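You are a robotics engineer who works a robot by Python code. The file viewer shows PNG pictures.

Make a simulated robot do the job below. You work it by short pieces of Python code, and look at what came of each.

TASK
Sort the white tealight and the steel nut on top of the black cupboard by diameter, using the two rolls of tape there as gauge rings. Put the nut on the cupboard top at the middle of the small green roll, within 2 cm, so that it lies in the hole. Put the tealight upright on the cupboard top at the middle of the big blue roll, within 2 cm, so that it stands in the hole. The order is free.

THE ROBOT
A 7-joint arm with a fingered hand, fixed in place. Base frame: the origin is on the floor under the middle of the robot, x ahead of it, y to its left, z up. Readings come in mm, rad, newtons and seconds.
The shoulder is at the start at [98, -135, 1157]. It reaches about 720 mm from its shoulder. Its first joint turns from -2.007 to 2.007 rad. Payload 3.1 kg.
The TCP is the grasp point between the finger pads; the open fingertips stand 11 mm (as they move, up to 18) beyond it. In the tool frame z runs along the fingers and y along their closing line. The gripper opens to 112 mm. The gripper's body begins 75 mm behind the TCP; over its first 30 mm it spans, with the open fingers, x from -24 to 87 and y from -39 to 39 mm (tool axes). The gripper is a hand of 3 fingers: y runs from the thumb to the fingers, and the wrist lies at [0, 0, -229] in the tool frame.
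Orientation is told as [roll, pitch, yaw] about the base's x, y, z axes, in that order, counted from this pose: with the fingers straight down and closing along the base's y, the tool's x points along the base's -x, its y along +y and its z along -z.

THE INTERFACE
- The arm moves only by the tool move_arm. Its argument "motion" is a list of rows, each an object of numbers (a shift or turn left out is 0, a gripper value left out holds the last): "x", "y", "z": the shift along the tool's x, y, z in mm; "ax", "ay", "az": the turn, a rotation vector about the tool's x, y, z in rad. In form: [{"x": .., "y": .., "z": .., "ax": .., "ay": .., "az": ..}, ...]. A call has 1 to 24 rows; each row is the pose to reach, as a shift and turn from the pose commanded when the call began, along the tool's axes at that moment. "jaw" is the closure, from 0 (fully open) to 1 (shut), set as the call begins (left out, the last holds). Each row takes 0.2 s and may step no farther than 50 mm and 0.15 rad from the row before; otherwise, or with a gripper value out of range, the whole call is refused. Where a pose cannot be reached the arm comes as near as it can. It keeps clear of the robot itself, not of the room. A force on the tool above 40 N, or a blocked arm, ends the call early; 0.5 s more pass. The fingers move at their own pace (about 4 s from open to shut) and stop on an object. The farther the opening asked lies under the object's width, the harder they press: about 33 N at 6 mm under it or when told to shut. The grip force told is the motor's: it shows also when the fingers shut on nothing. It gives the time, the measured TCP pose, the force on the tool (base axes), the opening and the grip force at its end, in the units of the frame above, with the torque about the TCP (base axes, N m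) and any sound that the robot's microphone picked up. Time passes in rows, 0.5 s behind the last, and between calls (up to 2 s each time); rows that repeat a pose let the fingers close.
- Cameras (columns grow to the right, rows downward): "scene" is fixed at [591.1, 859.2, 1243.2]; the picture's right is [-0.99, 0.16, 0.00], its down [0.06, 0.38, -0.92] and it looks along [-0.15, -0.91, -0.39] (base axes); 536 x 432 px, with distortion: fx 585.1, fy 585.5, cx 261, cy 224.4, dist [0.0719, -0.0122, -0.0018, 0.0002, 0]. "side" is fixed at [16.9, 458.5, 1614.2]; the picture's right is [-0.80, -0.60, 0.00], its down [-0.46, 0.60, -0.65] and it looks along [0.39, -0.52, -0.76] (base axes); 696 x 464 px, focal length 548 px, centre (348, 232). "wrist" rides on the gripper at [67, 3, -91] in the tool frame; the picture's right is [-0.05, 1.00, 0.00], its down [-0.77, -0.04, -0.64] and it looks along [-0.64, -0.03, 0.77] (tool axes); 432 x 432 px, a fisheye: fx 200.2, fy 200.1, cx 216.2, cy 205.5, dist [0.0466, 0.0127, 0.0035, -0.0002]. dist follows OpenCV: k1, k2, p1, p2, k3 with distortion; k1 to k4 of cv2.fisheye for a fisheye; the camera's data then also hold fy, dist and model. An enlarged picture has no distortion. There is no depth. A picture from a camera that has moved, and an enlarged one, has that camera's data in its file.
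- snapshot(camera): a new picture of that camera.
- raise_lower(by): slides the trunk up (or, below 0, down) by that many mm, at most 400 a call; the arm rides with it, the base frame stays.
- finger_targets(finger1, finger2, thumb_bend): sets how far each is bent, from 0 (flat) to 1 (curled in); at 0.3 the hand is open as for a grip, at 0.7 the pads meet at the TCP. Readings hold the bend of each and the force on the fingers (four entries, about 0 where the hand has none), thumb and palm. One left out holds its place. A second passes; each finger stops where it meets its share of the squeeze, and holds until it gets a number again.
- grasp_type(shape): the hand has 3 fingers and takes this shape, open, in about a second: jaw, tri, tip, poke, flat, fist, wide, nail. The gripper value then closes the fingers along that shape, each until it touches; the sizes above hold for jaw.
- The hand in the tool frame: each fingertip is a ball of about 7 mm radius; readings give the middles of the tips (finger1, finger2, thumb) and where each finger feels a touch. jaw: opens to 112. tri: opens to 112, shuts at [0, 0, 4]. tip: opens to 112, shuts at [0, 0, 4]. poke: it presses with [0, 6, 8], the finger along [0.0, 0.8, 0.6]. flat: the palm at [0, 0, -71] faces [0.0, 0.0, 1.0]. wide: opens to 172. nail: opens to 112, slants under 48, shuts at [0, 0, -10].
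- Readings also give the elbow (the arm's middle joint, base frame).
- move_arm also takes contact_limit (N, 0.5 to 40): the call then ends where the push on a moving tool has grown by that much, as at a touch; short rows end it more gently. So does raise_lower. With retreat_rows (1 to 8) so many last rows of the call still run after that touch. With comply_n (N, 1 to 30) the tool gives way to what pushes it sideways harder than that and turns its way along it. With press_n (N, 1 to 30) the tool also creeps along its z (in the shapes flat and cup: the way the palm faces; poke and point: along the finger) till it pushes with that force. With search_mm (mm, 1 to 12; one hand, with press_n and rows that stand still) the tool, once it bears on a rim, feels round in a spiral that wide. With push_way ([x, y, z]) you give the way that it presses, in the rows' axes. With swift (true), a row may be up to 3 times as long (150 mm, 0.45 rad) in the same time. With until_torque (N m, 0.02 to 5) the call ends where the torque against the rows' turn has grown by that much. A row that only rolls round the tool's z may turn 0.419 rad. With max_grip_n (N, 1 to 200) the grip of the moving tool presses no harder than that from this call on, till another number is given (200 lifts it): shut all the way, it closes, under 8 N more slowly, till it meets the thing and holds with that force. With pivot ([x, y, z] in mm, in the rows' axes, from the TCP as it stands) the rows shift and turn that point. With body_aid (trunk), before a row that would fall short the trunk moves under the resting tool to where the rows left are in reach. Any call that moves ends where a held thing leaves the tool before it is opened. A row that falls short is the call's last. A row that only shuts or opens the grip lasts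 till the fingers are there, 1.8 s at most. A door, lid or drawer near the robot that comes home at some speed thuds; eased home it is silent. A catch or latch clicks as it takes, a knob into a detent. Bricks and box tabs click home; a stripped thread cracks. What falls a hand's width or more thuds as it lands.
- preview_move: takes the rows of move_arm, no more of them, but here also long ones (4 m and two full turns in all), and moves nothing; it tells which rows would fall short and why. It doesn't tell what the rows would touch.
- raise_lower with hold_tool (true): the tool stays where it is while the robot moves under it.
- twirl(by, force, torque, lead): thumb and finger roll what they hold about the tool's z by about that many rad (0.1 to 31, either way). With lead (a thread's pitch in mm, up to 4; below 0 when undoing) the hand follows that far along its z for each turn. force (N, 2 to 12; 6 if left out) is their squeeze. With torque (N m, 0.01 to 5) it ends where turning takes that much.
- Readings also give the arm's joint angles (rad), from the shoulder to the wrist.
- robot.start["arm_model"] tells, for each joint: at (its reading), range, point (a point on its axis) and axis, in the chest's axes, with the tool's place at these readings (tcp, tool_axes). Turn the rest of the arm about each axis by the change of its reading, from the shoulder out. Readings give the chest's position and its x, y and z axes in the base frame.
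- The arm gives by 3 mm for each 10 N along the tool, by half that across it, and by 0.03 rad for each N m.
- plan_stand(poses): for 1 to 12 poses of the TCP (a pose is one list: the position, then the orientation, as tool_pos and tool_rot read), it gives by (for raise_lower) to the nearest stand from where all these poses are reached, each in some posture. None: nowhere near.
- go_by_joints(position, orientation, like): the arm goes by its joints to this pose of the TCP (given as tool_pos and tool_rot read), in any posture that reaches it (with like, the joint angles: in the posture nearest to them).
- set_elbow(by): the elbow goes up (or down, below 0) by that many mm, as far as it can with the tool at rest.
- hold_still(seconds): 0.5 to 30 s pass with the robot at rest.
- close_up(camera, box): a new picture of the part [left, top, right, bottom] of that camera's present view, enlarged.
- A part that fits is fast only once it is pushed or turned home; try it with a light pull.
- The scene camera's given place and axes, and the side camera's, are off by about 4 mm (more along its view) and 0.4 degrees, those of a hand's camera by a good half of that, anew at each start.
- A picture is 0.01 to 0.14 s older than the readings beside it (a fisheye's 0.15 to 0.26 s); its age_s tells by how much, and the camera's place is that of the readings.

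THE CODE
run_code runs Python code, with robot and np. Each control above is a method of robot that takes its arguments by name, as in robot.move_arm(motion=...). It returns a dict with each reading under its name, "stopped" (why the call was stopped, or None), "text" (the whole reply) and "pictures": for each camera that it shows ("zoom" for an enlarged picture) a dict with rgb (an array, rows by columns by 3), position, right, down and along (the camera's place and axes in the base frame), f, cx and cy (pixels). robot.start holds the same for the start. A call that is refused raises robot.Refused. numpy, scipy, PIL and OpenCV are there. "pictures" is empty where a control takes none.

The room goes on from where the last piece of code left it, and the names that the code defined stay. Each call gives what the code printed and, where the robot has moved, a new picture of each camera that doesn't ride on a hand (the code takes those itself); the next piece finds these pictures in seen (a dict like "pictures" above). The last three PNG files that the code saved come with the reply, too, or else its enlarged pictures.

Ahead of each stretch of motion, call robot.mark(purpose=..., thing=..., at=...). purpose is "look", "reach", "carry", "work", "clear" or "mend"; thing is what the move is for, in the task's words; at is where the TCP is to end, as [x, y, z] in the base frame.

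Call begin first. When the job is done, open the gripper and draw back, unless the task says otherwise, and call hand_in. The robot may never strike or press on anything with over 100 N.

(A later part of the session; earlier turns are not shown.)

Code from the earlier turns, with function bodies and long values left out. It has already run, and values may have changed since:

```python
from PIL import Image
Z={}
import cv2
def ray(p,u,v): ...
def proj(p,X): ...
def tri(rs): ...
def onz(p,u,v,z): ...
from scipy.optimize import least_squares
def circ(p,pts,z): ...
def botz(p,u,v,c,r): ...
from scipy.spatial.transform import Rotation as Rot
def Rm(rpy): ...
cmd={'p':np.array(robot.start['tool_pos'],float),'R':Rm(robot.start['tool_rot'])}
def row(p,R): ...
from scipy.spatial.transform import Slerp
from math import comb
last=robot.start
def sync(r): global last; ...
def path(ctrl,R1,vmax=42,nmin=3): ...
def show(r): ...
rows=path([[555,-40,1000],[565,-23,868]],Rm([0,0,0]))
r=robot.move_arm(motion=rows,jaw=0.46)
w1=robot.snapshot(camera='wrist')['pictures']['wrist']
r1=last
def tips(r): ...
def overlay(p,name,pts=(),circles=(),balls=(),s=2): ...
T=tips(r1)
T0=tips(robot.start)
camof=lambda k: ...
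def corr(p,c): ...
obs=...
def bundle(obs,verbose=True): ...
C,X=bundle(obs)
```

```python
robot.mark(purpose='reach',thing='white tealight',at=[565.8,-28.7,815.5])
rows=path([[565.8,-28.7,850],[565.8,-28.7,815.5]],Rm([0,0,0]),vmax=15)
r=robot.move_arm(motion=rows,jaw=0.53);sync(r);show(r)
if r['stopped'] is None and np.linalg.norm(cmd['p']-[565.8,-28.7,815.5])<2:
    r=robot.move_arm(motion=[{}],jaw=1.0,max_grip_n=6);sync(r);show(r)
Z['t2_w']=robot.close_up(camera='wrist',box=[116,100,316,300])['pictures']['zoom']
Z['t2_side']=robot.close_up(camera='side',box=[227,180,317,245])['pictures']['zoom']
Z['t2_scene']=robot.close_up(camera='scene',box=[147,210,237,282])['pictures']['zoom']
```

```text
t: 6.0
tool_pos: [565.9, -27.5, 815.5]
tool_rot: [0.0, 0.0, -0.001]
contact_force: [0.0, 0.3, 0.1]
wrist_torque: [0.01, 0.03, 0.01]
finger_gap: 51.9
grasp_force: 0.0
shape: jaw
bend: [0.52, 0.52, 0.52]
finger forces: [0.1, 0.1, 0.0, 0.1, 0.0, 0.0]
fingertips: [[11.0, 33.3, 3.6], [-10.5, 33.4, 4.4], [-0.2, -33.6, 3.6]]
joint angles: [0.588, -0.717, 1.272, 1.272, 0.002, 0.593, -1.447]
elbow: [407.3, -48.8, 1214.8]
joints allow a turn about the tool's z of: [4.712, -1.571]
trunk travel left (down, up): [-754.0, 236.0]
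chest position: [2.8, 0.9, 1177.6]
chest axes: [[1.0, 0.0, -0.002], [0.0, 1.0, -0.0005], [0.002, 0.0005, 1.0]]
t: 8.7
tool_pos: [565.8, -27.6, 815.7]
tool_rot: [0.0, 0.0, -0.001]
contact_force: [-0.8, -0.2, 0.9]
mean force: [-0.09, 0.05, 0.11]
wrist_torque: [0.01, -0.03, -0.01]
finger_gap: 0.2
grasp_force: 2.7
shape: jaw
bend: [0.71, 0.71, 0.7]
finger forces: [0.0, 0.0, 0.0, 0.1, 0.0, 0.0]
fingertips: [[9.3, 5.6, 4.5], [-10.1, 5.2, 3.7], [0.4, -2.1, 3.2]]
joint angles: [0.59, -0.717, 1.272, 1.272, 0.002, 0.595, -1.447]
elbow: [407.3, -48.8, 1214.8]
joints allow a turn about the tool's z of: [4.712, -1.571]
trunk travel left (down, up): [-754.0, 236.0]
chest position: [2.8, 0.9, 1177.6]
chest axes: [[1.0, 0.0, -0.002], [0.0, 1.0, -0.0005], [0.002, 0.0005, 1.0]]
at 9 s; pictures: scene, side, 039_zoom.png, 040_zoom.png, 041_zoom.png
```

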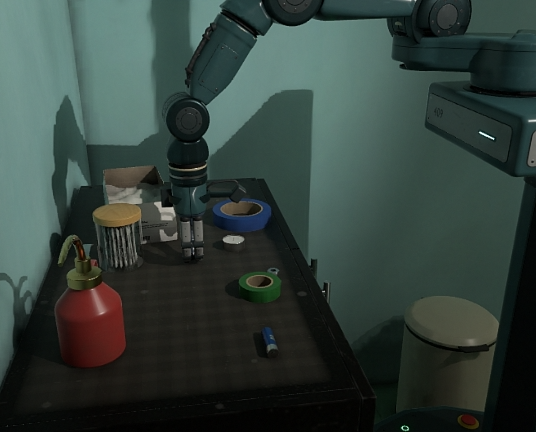

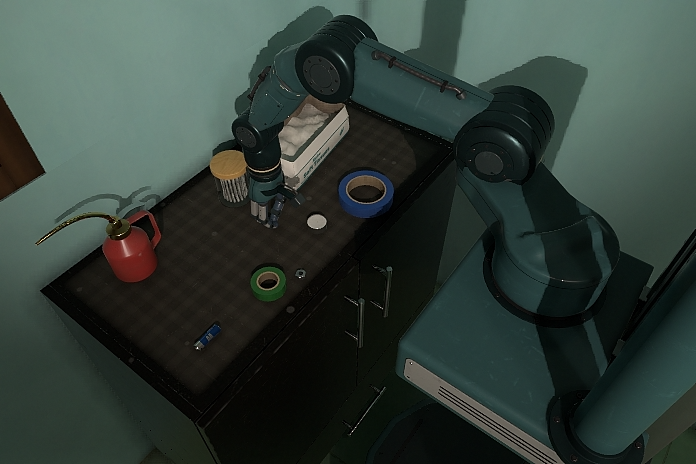

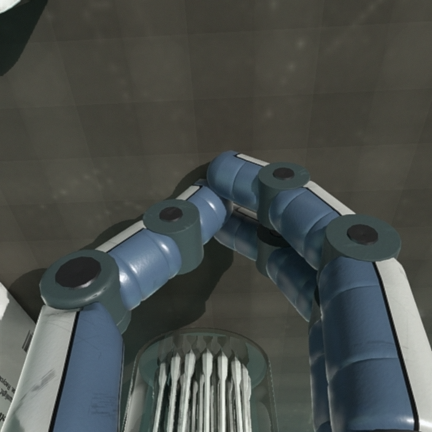

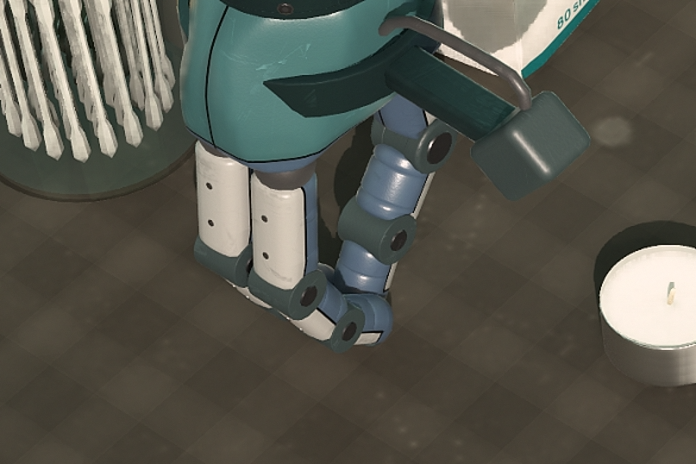

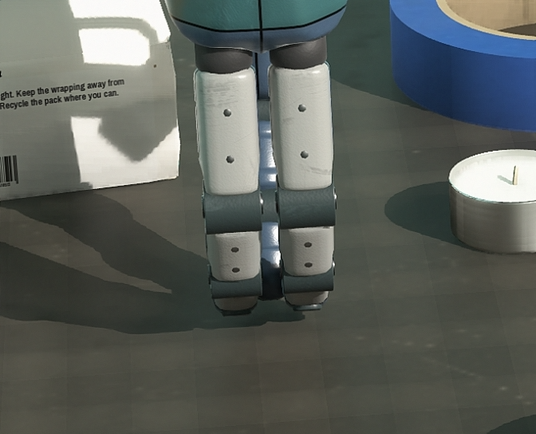

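```python
r2=last
Z['t3_side']=robot.close_up(camera='side',box=[295,165,405,238])['pictures']['zoom']
Z['t3_scene']=robot.close_up(camera='scene',box=[197,188,287,260])['pictures']['zoom']
Z['t3_w']=robot.close_up(camera='wrist',box=[40,30,170,160])['pictures']['zoom']
cz=lambda k:corr(Z[k],C[camof(k)])
def ctri(*a): return tri([ray(cz(k),u,v) for k,u,v in a])
def intool(P,r): return Rm(r['tool_rot']).T@(P-r['tool_pos'])
for n,a in dict(k3=[('t2_w',284,173),('t2_side',349,331)],k2=[('t2_w',362,234),('t2_side',308,296)],th3=[('t2_w',170,213),('t2_side',399,241)],th2=[('t2_w',74,271),('t2_side',438,149)]).items():
    P,e=ctri(*a);print(n,intool(P,r2),e)
for k in ('t3_side','t3_scene','t3_w'):
    overlay(cz(k),k+'.png',circles=[(X['b'],37.7),(X['b'],55.7)])
```

```text
k3 [16.9 17.7 -8.5] [0.6, 0.6]
k2 [ 17.1  29.7 -33.5] [0.4, 0.4]
th3 [  9.7 -11.6 -14. ] [0.5, 0.5]
th2 [ 10.8 -29.6 -35.3] [0.1, 0.1]
at 9 s; pictures: t3_side.png, t3_scene.png, t3_w.png
```

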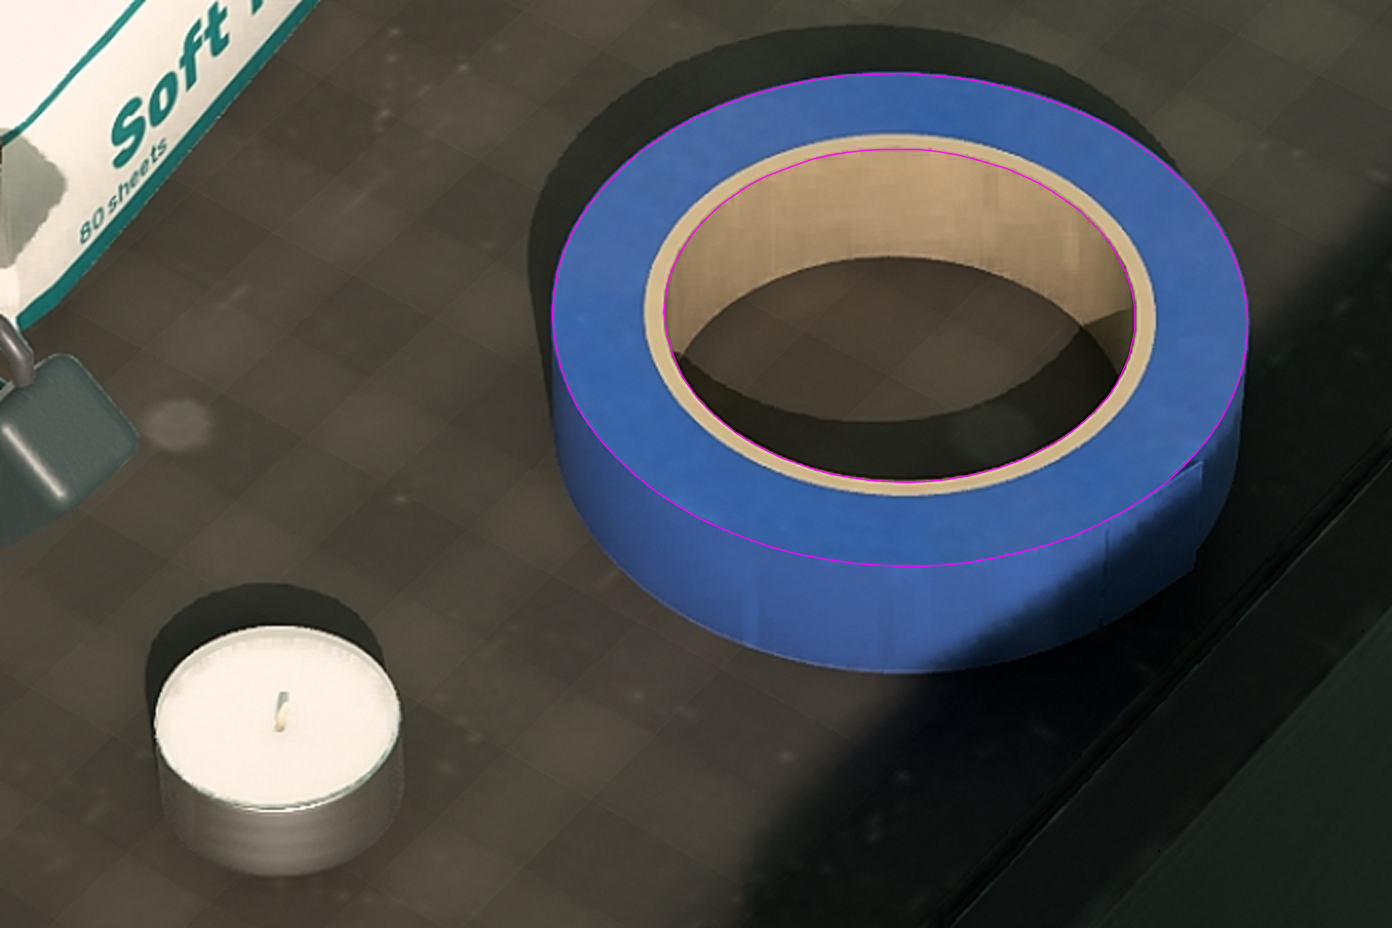

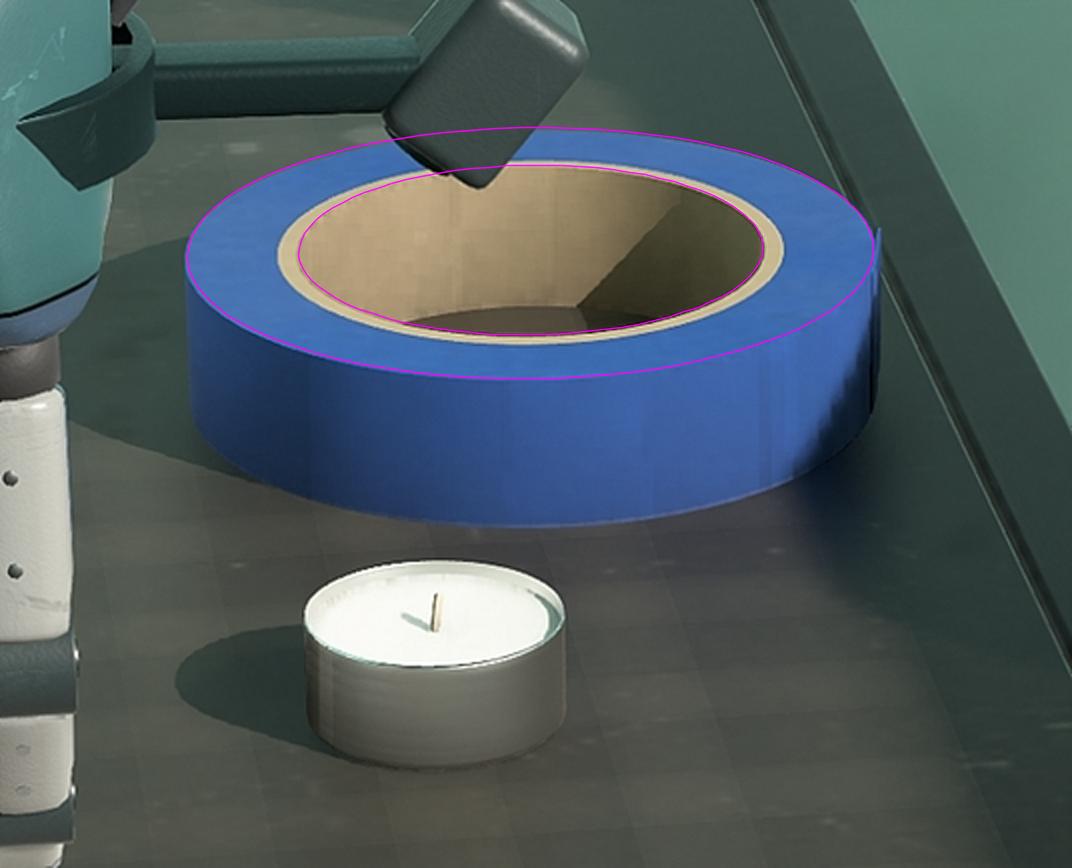

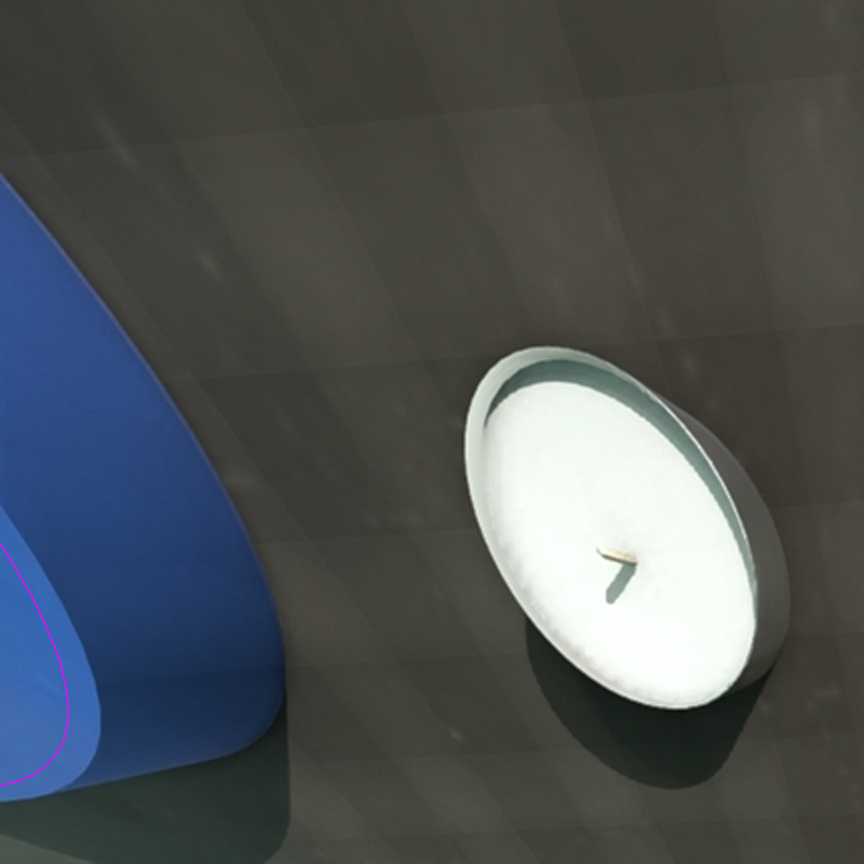

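```python
h=lambda L:[(u/2,v/2) for u,v in L]
edges=[('t3_w','t2','rt',h([(545,346),(500,361),(473,398),(465,450),(477,525),(515,603),(570,665),(625,699),(675,709),(725,695),(752,650),(757,590),(742,510),(700,435),(640,380),(590,355)])),
('t3_side','t2','rt',h([(154,720),(401,714),(280,625),(276,810)])),
('t3_scene','t2','rt',h([(303,617),(566,610),(435,560),(435,668)])),
('t_side','t','rt',[(285.5,229),(414,222),(352,178),(348,274)]),
('t_scene','t','rt',[(197,201),(337,193),(267,167),(267,227)]),
('t1_w','t','rt',h([(362,300),(471,301),(416,248),(417,352)])),
('t3_w','b','rbo',h([(0,506),(50,590),(90,670),(100,720),(80,772),(30,798)])),
('t3_side','b','rbo',h([(552,318),(1248,322),(897,72),(903,566)])),
('t3_scene','b','rbo',h([(187,258),(876,250),(530,127),(530,379)])),
('t3_side','b','rbi',h([(664,314),(1136,316),(897,148),(903,482)])),
('t3_scene','b','rbi',h([(299,254),(763,249),(530,166),(530,335)])),
('b_w0','b','rbi',[(215,158),(281,215),(170,325),(105,262),(145,190),(245,292)]),
('g_side','g','rgo',[(152.5,245),(385,228),(275,144),(265,333)]),
('g_side','g','rgi',[(204,241),(334,234),(272,184),(266,290)]),
('g_scene','g','rgi',[(167,227),(305,224),(236,192),(236,258)])]
obs2=[o for o in obs if not(isinstance(o[1],str) and o[1] in('t','b'))]+[
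('t3_w','wk',598/2,551/2),('t3_side','wk',283/2,694/2),('t3_scene','wk',438/2,594/2),
('t3_w','wb',634/2,561/2),('t3_side','wb',279/2,728/2),('t3_scene','wb',435/2,631/2),
('t2_w','k3b',284,173),('t2_side','k3b',349,331),('t2_w','k2b',362,234),('t2_side','k2b',308,296),
('t2_w','th3b',170,213),('t2_side','th3b',399,241),('t2_w','th2b',74,271),('t2_side','th2b',438,149)]
def bundle2(obs,edges,init,rinit):
    names=sorted({o[1] for o in obs if isinstance(o[1],str)}|{e[1] for e in edges})
    X0=[init[n] if n in init else tri([ray(Z[o[0]],o[2],o[3]) for o in obs if isinstance(o[1],str) and o[1]==n])[0] for n in names]
    rn=sorted({e[2] for e in edges})
    cams=['side','scene','wrist'];sg=np.r_[[3,3,5,.005,.005,.005]*2,[1.5,1.5,2.5,.003,.003,.003]];m=18+len(rn)
    def unpack(a): return {c:a[6*i:6*i+6]*sg[6*i:6*i+6] for i,c in enumerate(cams)},dict(zip(rn,a[18:m])),dict(zip(names,a[m:].reshape(-1,3)))
    def res(a):
        C,Rr,X=unpack(a);e=[];cache={}
        def g(k):
            if k not in cache: cache[k]=corr(Z[k],C[camof(k)])
            return cache[k]
        for k,n,u,v in obs:
            o,d=ray(g(k),u,v);P=X[n] if isinstance(n,str) else n
            s=0.5 if isinstance(n,str) else 0.7
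            if k in('g_w0','b_w0','w1'): s=1.5
            e+=list(np.cross(P-o,d)/s)
        for k,n,rr,pts in edges:
            for u,v in pts:
                o,d=ray(g(k),u,v);P=o+d*(X[n][2]-o[2])/d[2];q=P-X[n];L=np.linalg.norm(q);q/=L
                t=np.array([-q[1],q[0],0]);nn=np.cross(t,d);nn/=np.linalg.norm(nn)
                e.append((L-Rr[rr])*abs(nn@q)/(1.5 if k=='b_w0' else 0.3*np.sqrt(len(pts))))
        return np.r_[e,a[:18]]
    s=least_squares(res,np.r_[np.zeros(18),[rinit[k] for k in rn],np.ravel(X0)])
    print('rms',np.sqrt(np.mean(s.fun**2)),'max',abs(s.fun).max());print(s.x[:18].reshape(3,6))
    return unpack(s.x)
X['t2']=np.array([495,-85,816.])
C,RR,X=bundle2(obs2,edges,X,dict(rt=19,rbo=55.7,rbi=37.7,rgo=31,rgi=17.3))
print(RR)
for n in X: print(n,X[n])
def botz2(k,u,v,c,r):
    zs=np.arange(790,822,.1); e=[abs(np.linalg.norm(onz(cz(k),u,v,z)[:2]-c[:2])-r) for z in zs]; return round(zs[int(np.argmin(e))],1)
print(botz2('t3_side',283/2,877/2,X['t2'],RR['rt']),botz2('t3_scene',437/2,769/2,X['t2'],RR['rt']),botz2('t3_side',450,336.5,X['b'],RR['rbo']),botz2('t3_scene',266,263.5,X['b'],RR['rbo']),botz2('g_side',268,374,X['g'],RR['rgo']),botz2('g_scene',236,353,X['g'],RR['rgo']))
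```

```text
rms 0.5090270284008319 max 1.9807673228176559
[[-0.2  0.2  0.5 -0.   0.8  1. ]
 [ 0.   0.   2.  -0.6 -0.4  0.1]
 [ 0.3  0.2  0.  -1.1 -1.3  0.6]]
{'rbi': np.float64(37.723558766640586), 'rbo': np.float64(56.02928789946747), 'rgi': np.float64(17.32553308962458), 'rgo': np.float64(30.970270533199457), 'rt': np.float64(19.194793649504415)}
b [ 462.2 -197.8  825.2]
bc [ 589.2 -127.8  800.2]
g [471.4  87.7 819.6]
k2 [546.6  24.8 910.4]
k2b [548.6   2.4 849.5]
k3 [547.2  22.5 881.4]
k3b [548.9  -9.8 824.3]
n [441.4  34.7 808.4]
sp [ 555.3 -127.7  799.6]
t [566.2 -28.8 816.8]
t2 [492.4 -75.6 816.8]
th2b [556.9 -59.  848.9]
th3 [559.2 -67.7 879.8]
th3b [557.  -39.8 828.6]
wb [492.4 -75.8 813.9]
wk [491.9 -77.  819.9]
801.4 800.9 800.5 800.2 800.5 800.8
at 9 s; pictures: none, as the robot has not moved
```

```python
tgt=np.array([492.4,-75.8,814.3])
robot.mark(purpose='mend',thing='white tealight',at=tgt.tolist())
rows=path([[563,-29,875],[492.4,-75.8,870],[492.4,-75.8,865],[492.4,-75.8,850],tgt],Rm([0,0,0]),vmax=13)
for i,q in enumerate(rows): print(i,cmd['p']+cmd['R']@np.array([q['x'],q['y'],q['z']]))
r=robot.move_arm(motion=rows,jaw=0.50);sync(r);show(r)
Z['t4_w']=robot.close_up(camera='wrist',box=[136,110,296,270])['pictures']['zoom']
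Z['t4_side']=robot.close_up(camera='side',box=[272,185,362,245])['pictures']['zoom']
Z['t4_scene']=robot.close_up(camera='scene',box=[190,195,280,267])['pictures']['zoom']
T=tips(r)
for k in ('t4_w','t4_side','t4_scene'):
    overlay(cz(k),k+'.png',pts=T,balls=[(t,7) for t in T],circles=[(X['t2'],19.2)])
```

```text
0 [565.7 -27.6 817.1]
1 [565.3 -27.9 820.9]
2 [564.2 -28.6 826.8]
3 [561.7 -30.2 834.2]
4 [557.3 -33.1 842.1]
5 [550.8 -37.3 849.5]
6 [542.5 -42.7 855.7]
7 [533.  -49.  860.3]
8 [522.7 -55.8 863.1]
9 [512.2 -62.7 863.8]
10 [502.1 -69.3 861.2]
11 [495.1 -74.  853.4]
12 [492.9 -75.5 843. ]
13 [492.5 -75.7 833.5]
14 [492.4 -75.8 825.6]
15 [492.4 -75.8 819.5]
16 [492.4 -75.8 815.7]
17 [492.4 -75.8 814.3]
t: 12.9
tool_pos: [492.5, -76.8, 815.2]
tool_rot: [0.002, 0.0, -0.001]
contact_force: [0.0, -0.4, 0.1]
wrist_torque: [-0.02, 0.01, 0.01]
finger_gap: 55.0
grasp_force: 0.0
shape: jaw
bend: [0.5, 0.5, 0.5]
finger forces: [0.1, 0.1, 0.0, 0.1, 0.0, 0.0]
fingertips: [[10.0, 33.7, 4.9], [-10.5, 34.1, 4.5], [-0.1, -36.1, 2.8]]
joint angles: [0.808, -0.881, 1.131, 1.674, 0.003, 0.335, -1.503]
elbow: [384.6, -85.3, 1247.9]
joints allow a turn about the tool's z of: [4.712, -1.571]
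trunk travel left (down, up): [-754.0, 236.0]
chest position: [2.5, 0.5, 1177.6]
chest axes: [[1.0, 0.0, -0.0017], [0.0, 1.0, -0.0002], [0.0017, 0.0002, 1.0]]
at 13 s; pictures: scene, side, t4_w.png, t4_side.png, t4_scene.png
```

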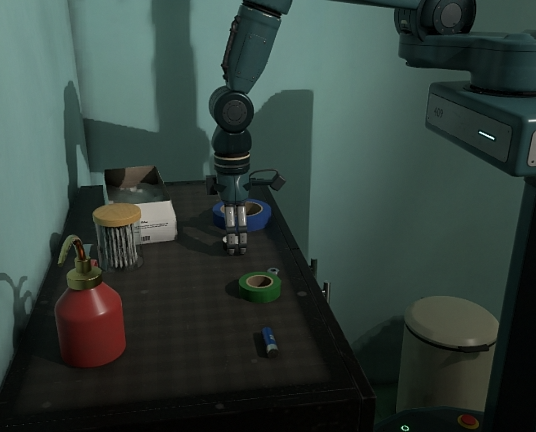

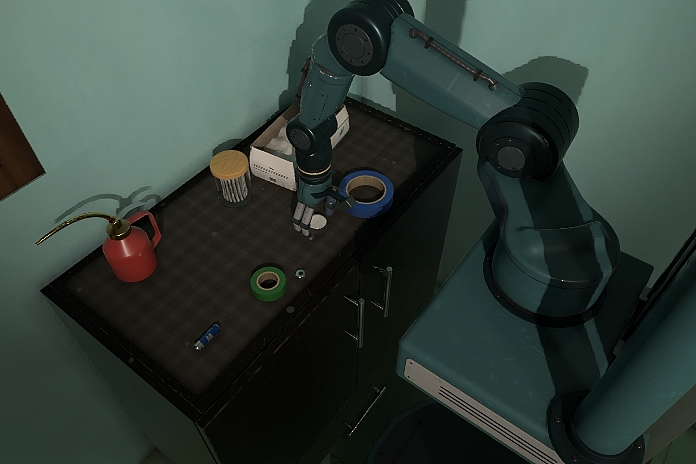

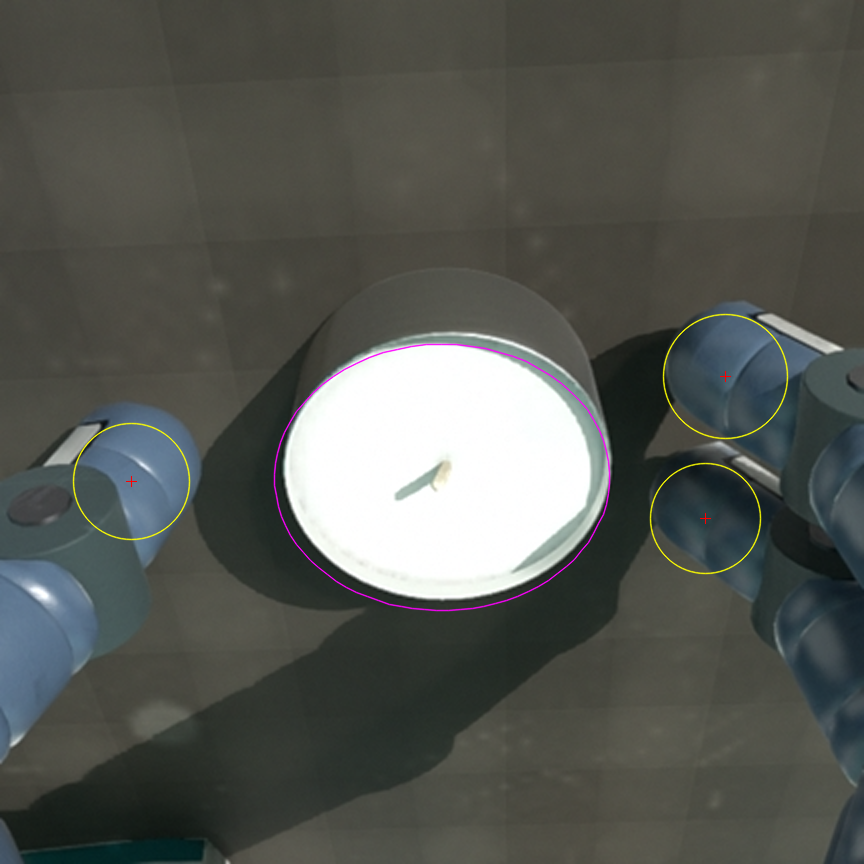

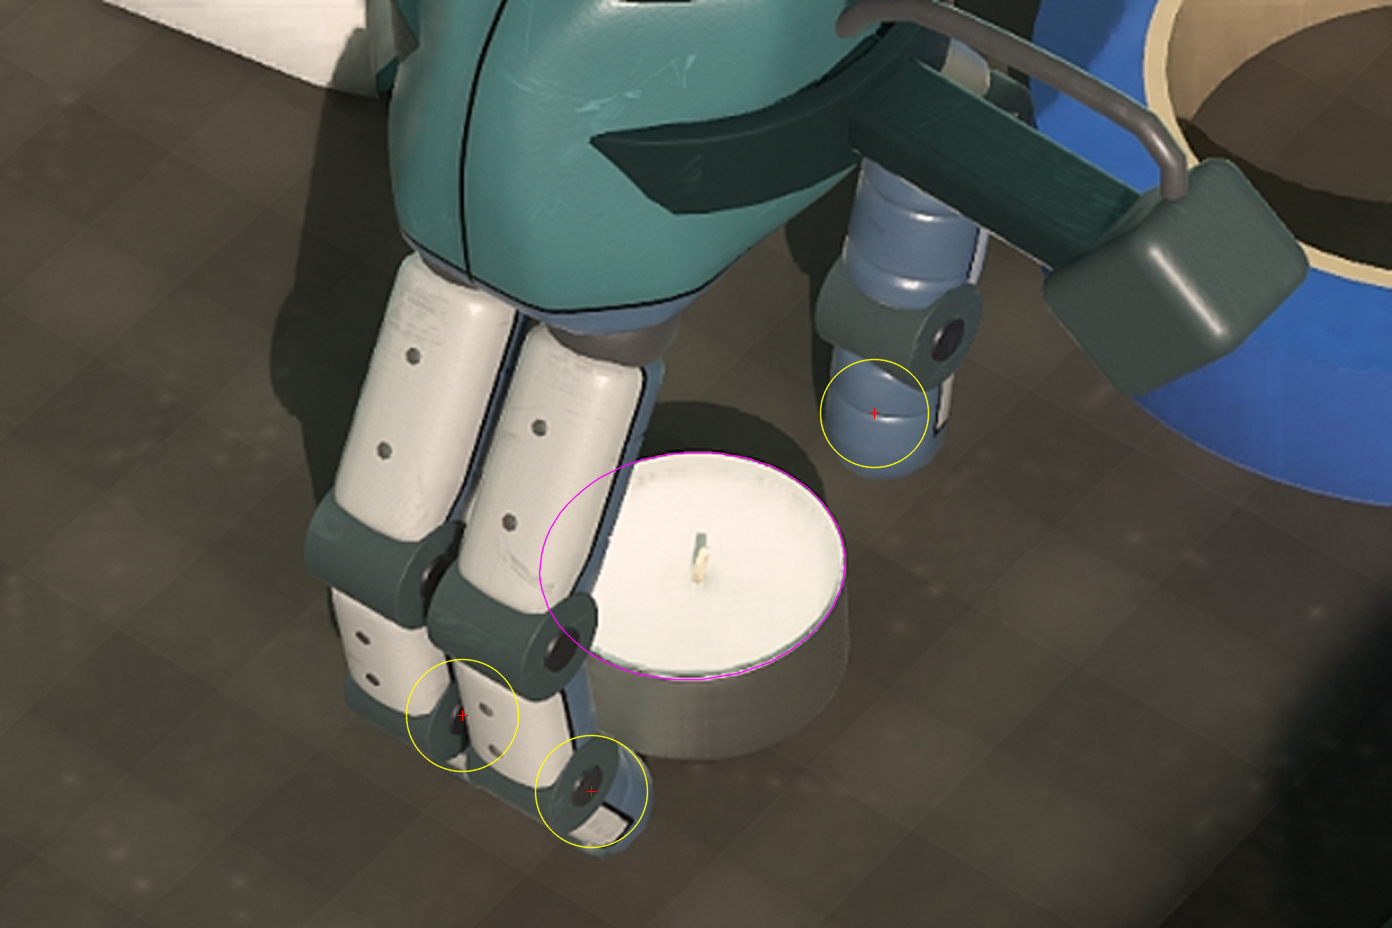

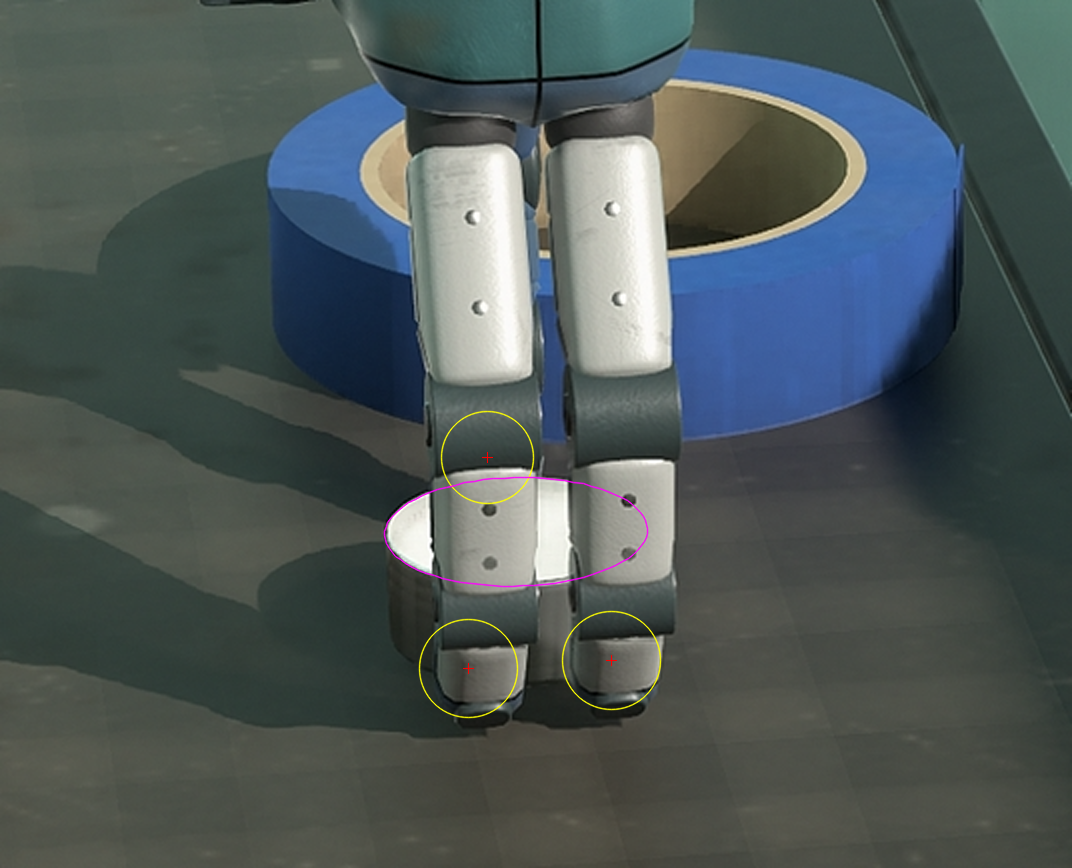

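```python
r4=last
Z['t4_w2']=robot.close_up(camera='wrist',box=[96,90,336,330])['pictures']['zoom']
overlay(cz('t4_w2'),'t4_w2.png')
edges+= [('t4_w','t2','rt',h([(284,467),(609,470),(447,332),(445,600)]))]
T4=np.array(r4['tool_pos'])+np.array([[10,34.2,4.3],[-10,34.2,4.3],[0,-35.8,3.1]])@Rm(r4['tool_rot']).T
obs2+=[('t4_w','wb',446/2,463/2),('t4_w','wk',437/2,486/2),('t4_w','th3c',40/2,505/2),('t4_side','th3c',947/2,340/2),
('t4_w',T4[2],133/2,470/2),('t4_w',T4[0],732/2,368/2),('t4_w',T4[1],710/2,510/2),
('t4_side',T4[2],885/2,418/2),('t4_side',T4[0],598/2,799/2),('t4_scene',T4[1],483/2,673/2),('t4_scene',T4[0],619/2,664/2)]
C,RR,X=bundle2(obs2,edges,X,RR)
for n in ('t2','b','g','n','sp','th3c'): print(n,X[n],intool(X[n],r4))
for n,a in dict(th=[('t4_w',133/2,470/2),('t4_side',885/2,418/2)],f1=[('t4_w',732/2,368/2),('t4_side',598/2,799/2),('t4_scene',619/2,664/2)],f2=[('t4_w',710/2,510/2),('t4_scene',483/2,673/2)]).items():
    P,e=ctri(*a);print(n,P,P-X['t2'],e)
```

```text
rms 0.619014981685116 max 2.696822878757004
[[-0.2  0.1  0.5  0.   0.7  1.2]
 [-0.2  0.   2.  -0.6 -0.4  0.3]
 [ 0.2  0.7  0.1 -1.  -1.4  1.1]]
t2 [492.7 -75.5 816.8] [-0.2  1.3 -1.6]
b [ 462.5 -197.7  825.4] [  29.8 -120.9  -10.4]
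g [472.   87.8 819.8] [ 20.6 164.6  -4.3]
n [442.   34.9 808.6] [ 50.6 111.6   6.8]
sp [ 555.7 -127.6  799.9] [-63.3 -50.8  15.2]
th3c [ 483.  -115.5  830.1] [  9.5 -38.7 -14.9]
th [ 490.7 -111.9  813.9] [ -2.  -36.4  -2.9] [0.0, 0.0]
f1 [482.  -42.5 810.3] [-10.7  33.   -6.5] [0.3, 0.2, 0.1]
f2 [501.9 -42.2 810.8] [ 9.2 33.3 -6. ] [0.5, 0.5]
at 13 s; pictures: t4_w2.png
```

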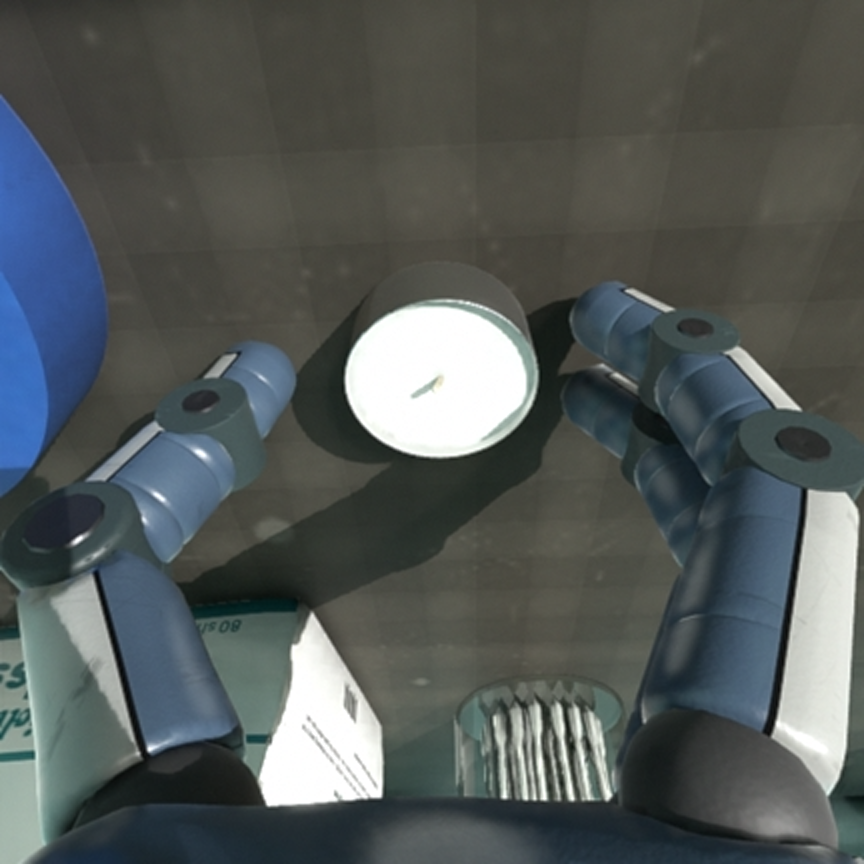

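```python
robot.mark(purpose='mend',thing='white tealight',at=[493.1,-75.5,814.2])
r=robot.move_arm(motion=[dict(x=-0.6,y=1.3,z=1.0)]*5,jaw=0.69,max_grip_n=7);sync(r);show(r)
Z['t5_w']=robot.close_up(camera='wrist',box=[126,100,306,280])['pictures']['zoom']
Z['t5_side']=robot.close_up(camera='side',box=[272,185,362,245])['pictures']['zoom']
Z['t5_scene']=robot.close_up(camera='scene',box=[190,195,280,267])['pictures']['zoom']
T=tips(r)
for k in ('t5_w','t5_side','t5_scene'):
    overlay(cz(k),k+'.png',pts=T,circles=[(X['t2'],19.2)])
```

```text
t: 14.4
tool_pos: [492.7, -75.8, 812.8]
tool_rot: [0.002, 0.0, -0.001]
contact_force: [0.9, 0.1, -0.7]
mean force: [-0.1, 0.02, 0.03]
wrist_torque: [0.01, 0.0, 0.06]
finger_gap: 33.0
grasp_force: 0.0
shape: jaw
bend: [0.58, 0.57, 0.58]
finger forces: [0.2, 0.1, 0.1, 0.1, 0.1, 0.1]
fingertips: [[9.3, 24.6, 4.3], [-10.3, 23.9, 5.0], [-0.1, -26.5, 4.0]]
joint angles: [0.805, -0.88, 1.138, 1.667, 0.003, 0.335, -1.501]
elbow: [382.8, -83.8, 1247.3]
joints allow a turn about the tool's z of: [4.712, -1.571]
trunk travel left (down, up): [-754.0, 236.0]
chest position: [2.4, 0.5, 1177.6]
chest axes: [[1.0, 0.0, -0.0017], [0.0, 1.0, -0.0001], [0.0017, 0.0001, 1.0]]
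at 14 s; pictures: scene, side, t5_w.png, t5_side.png, t5_scene.png
```

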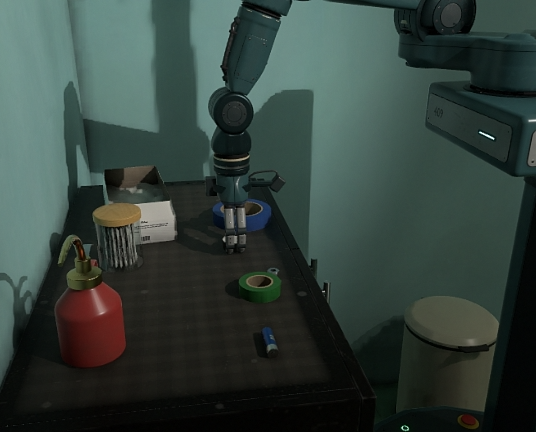

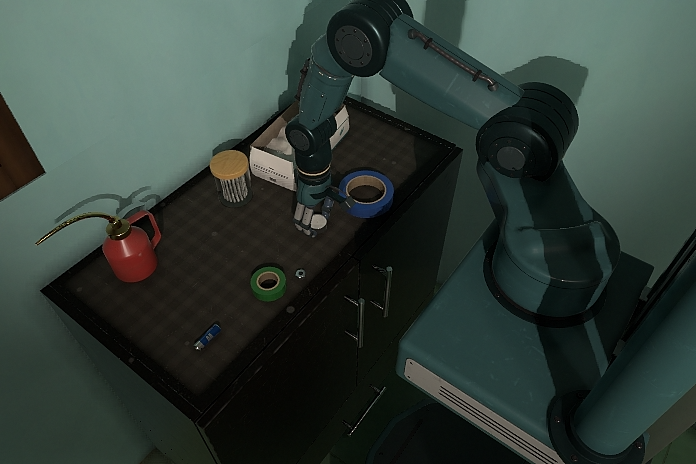

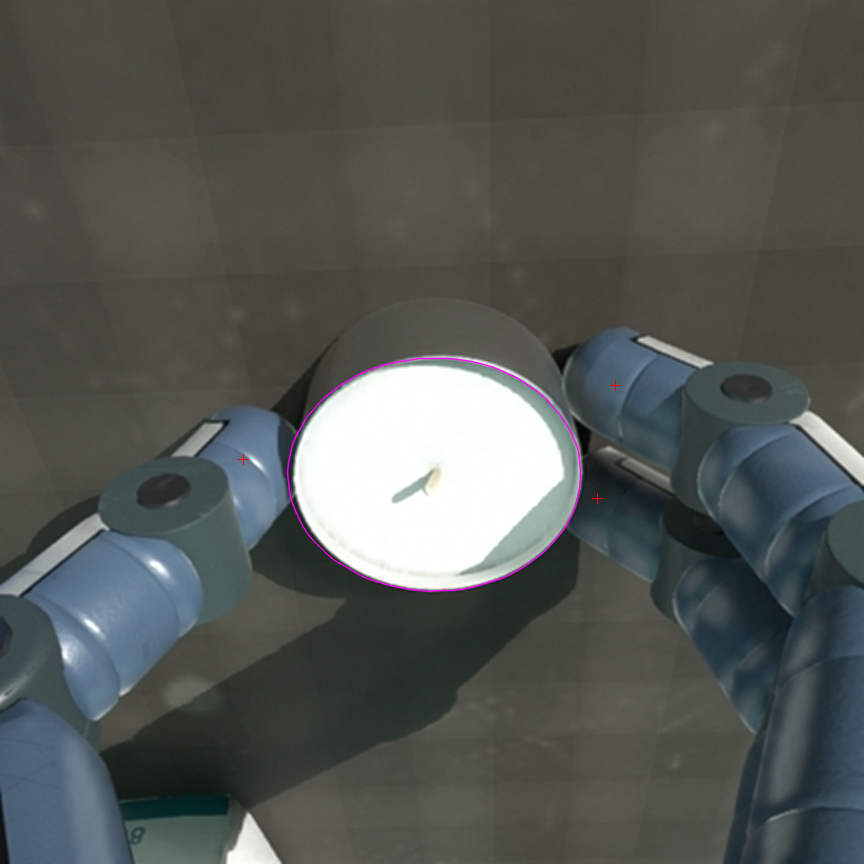

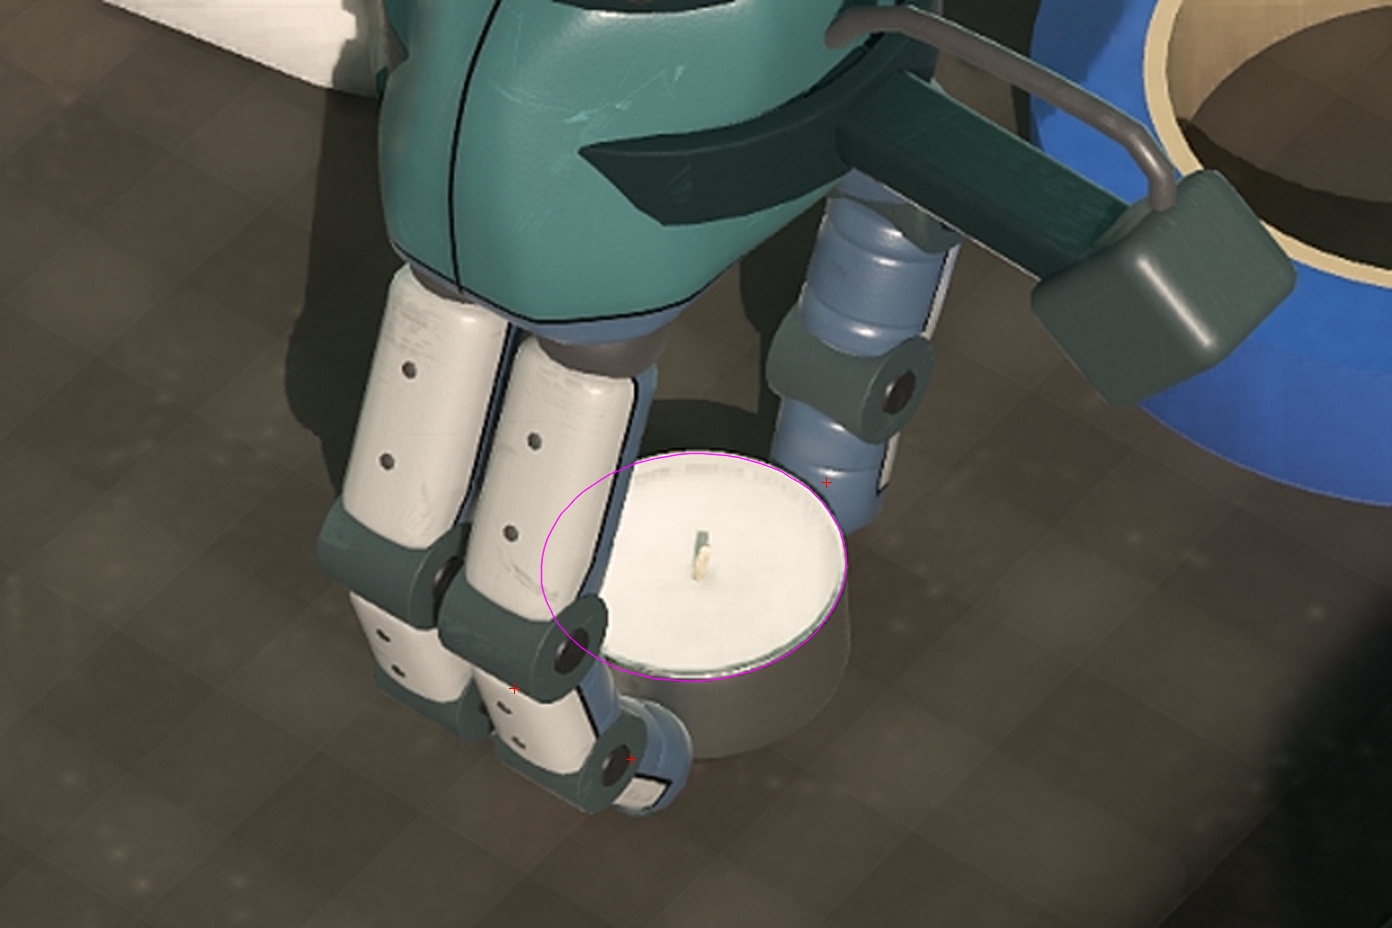

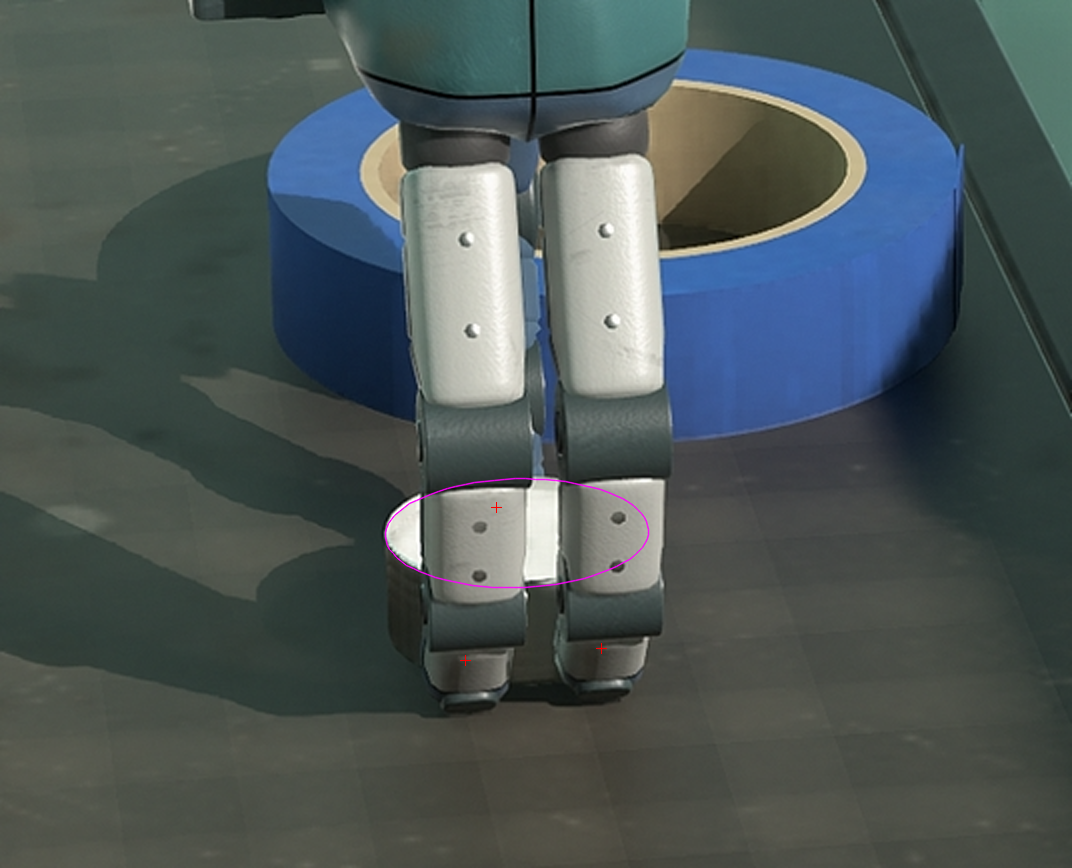

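```python
r=robot.move_arm(motion=[{}],jaw=0.72,max_grip_n=7);sync(r);show(r)
Z['t6_w']=robot.close_up(camera='wrist',box=[126,100,306,280])['pictures']['zoom']
Z['t6_side']=robot.close_up(camera='side',box=[272,185,362,245])['pictures']['zoom']
T=tips(r)
for k in ('t6_w','t6_side'):
    overlay(cz(k),k+'.png',pts=T,circles=[(X['t2'],19.2)])
```

```text
t: 14.9
tool_pos: [492.7, -75.8, 812.7]
tool_rot: [0.002, 0.0, -0.001]
contact_force: [0.5, 0.1, 0.4]
mean force: [-0.08, -0.04, 0.04]
wrist_torque: [-0.01, 0.01, 0.04]
finger_gap: 32.7
grasp_force: 7.2
shape: jaw
bend: [0.58, 0.59, 0.58]
finger forces: [2.6, 3.0, 0.1, 0.0, 5.6, 0.1]
fingertips: [[10.2, 22.5, 3.4], [-9.7, 23.4, 3.9], [-0.7, -23.8, 3.1]]
touch: [[7.9, 19.5, 4.4], [-8.5, 17.4, 3.7], [-0.1, -17.7, 2.6]]
joint angles: [0.805, -0.88, 1.138, 1.667, 0.003, 0.335, -1.501]
elbow: [382.8, -83.8, 1247.3]
joints allow a turn about the tool's z of: [4.712, -1.571]
trunk travel left (down, up): [-754.0, 236.0]
chest position: [2.4, 0.5, 1177.6]
chest axes: [[1.0, 0.0, -0.0017], [0.0, 1.0, -0.0001], [0.0017, 0.0001, 1.0]]
at 15 s; pictures: scene, side, t6_w.png, t6_side.png
```

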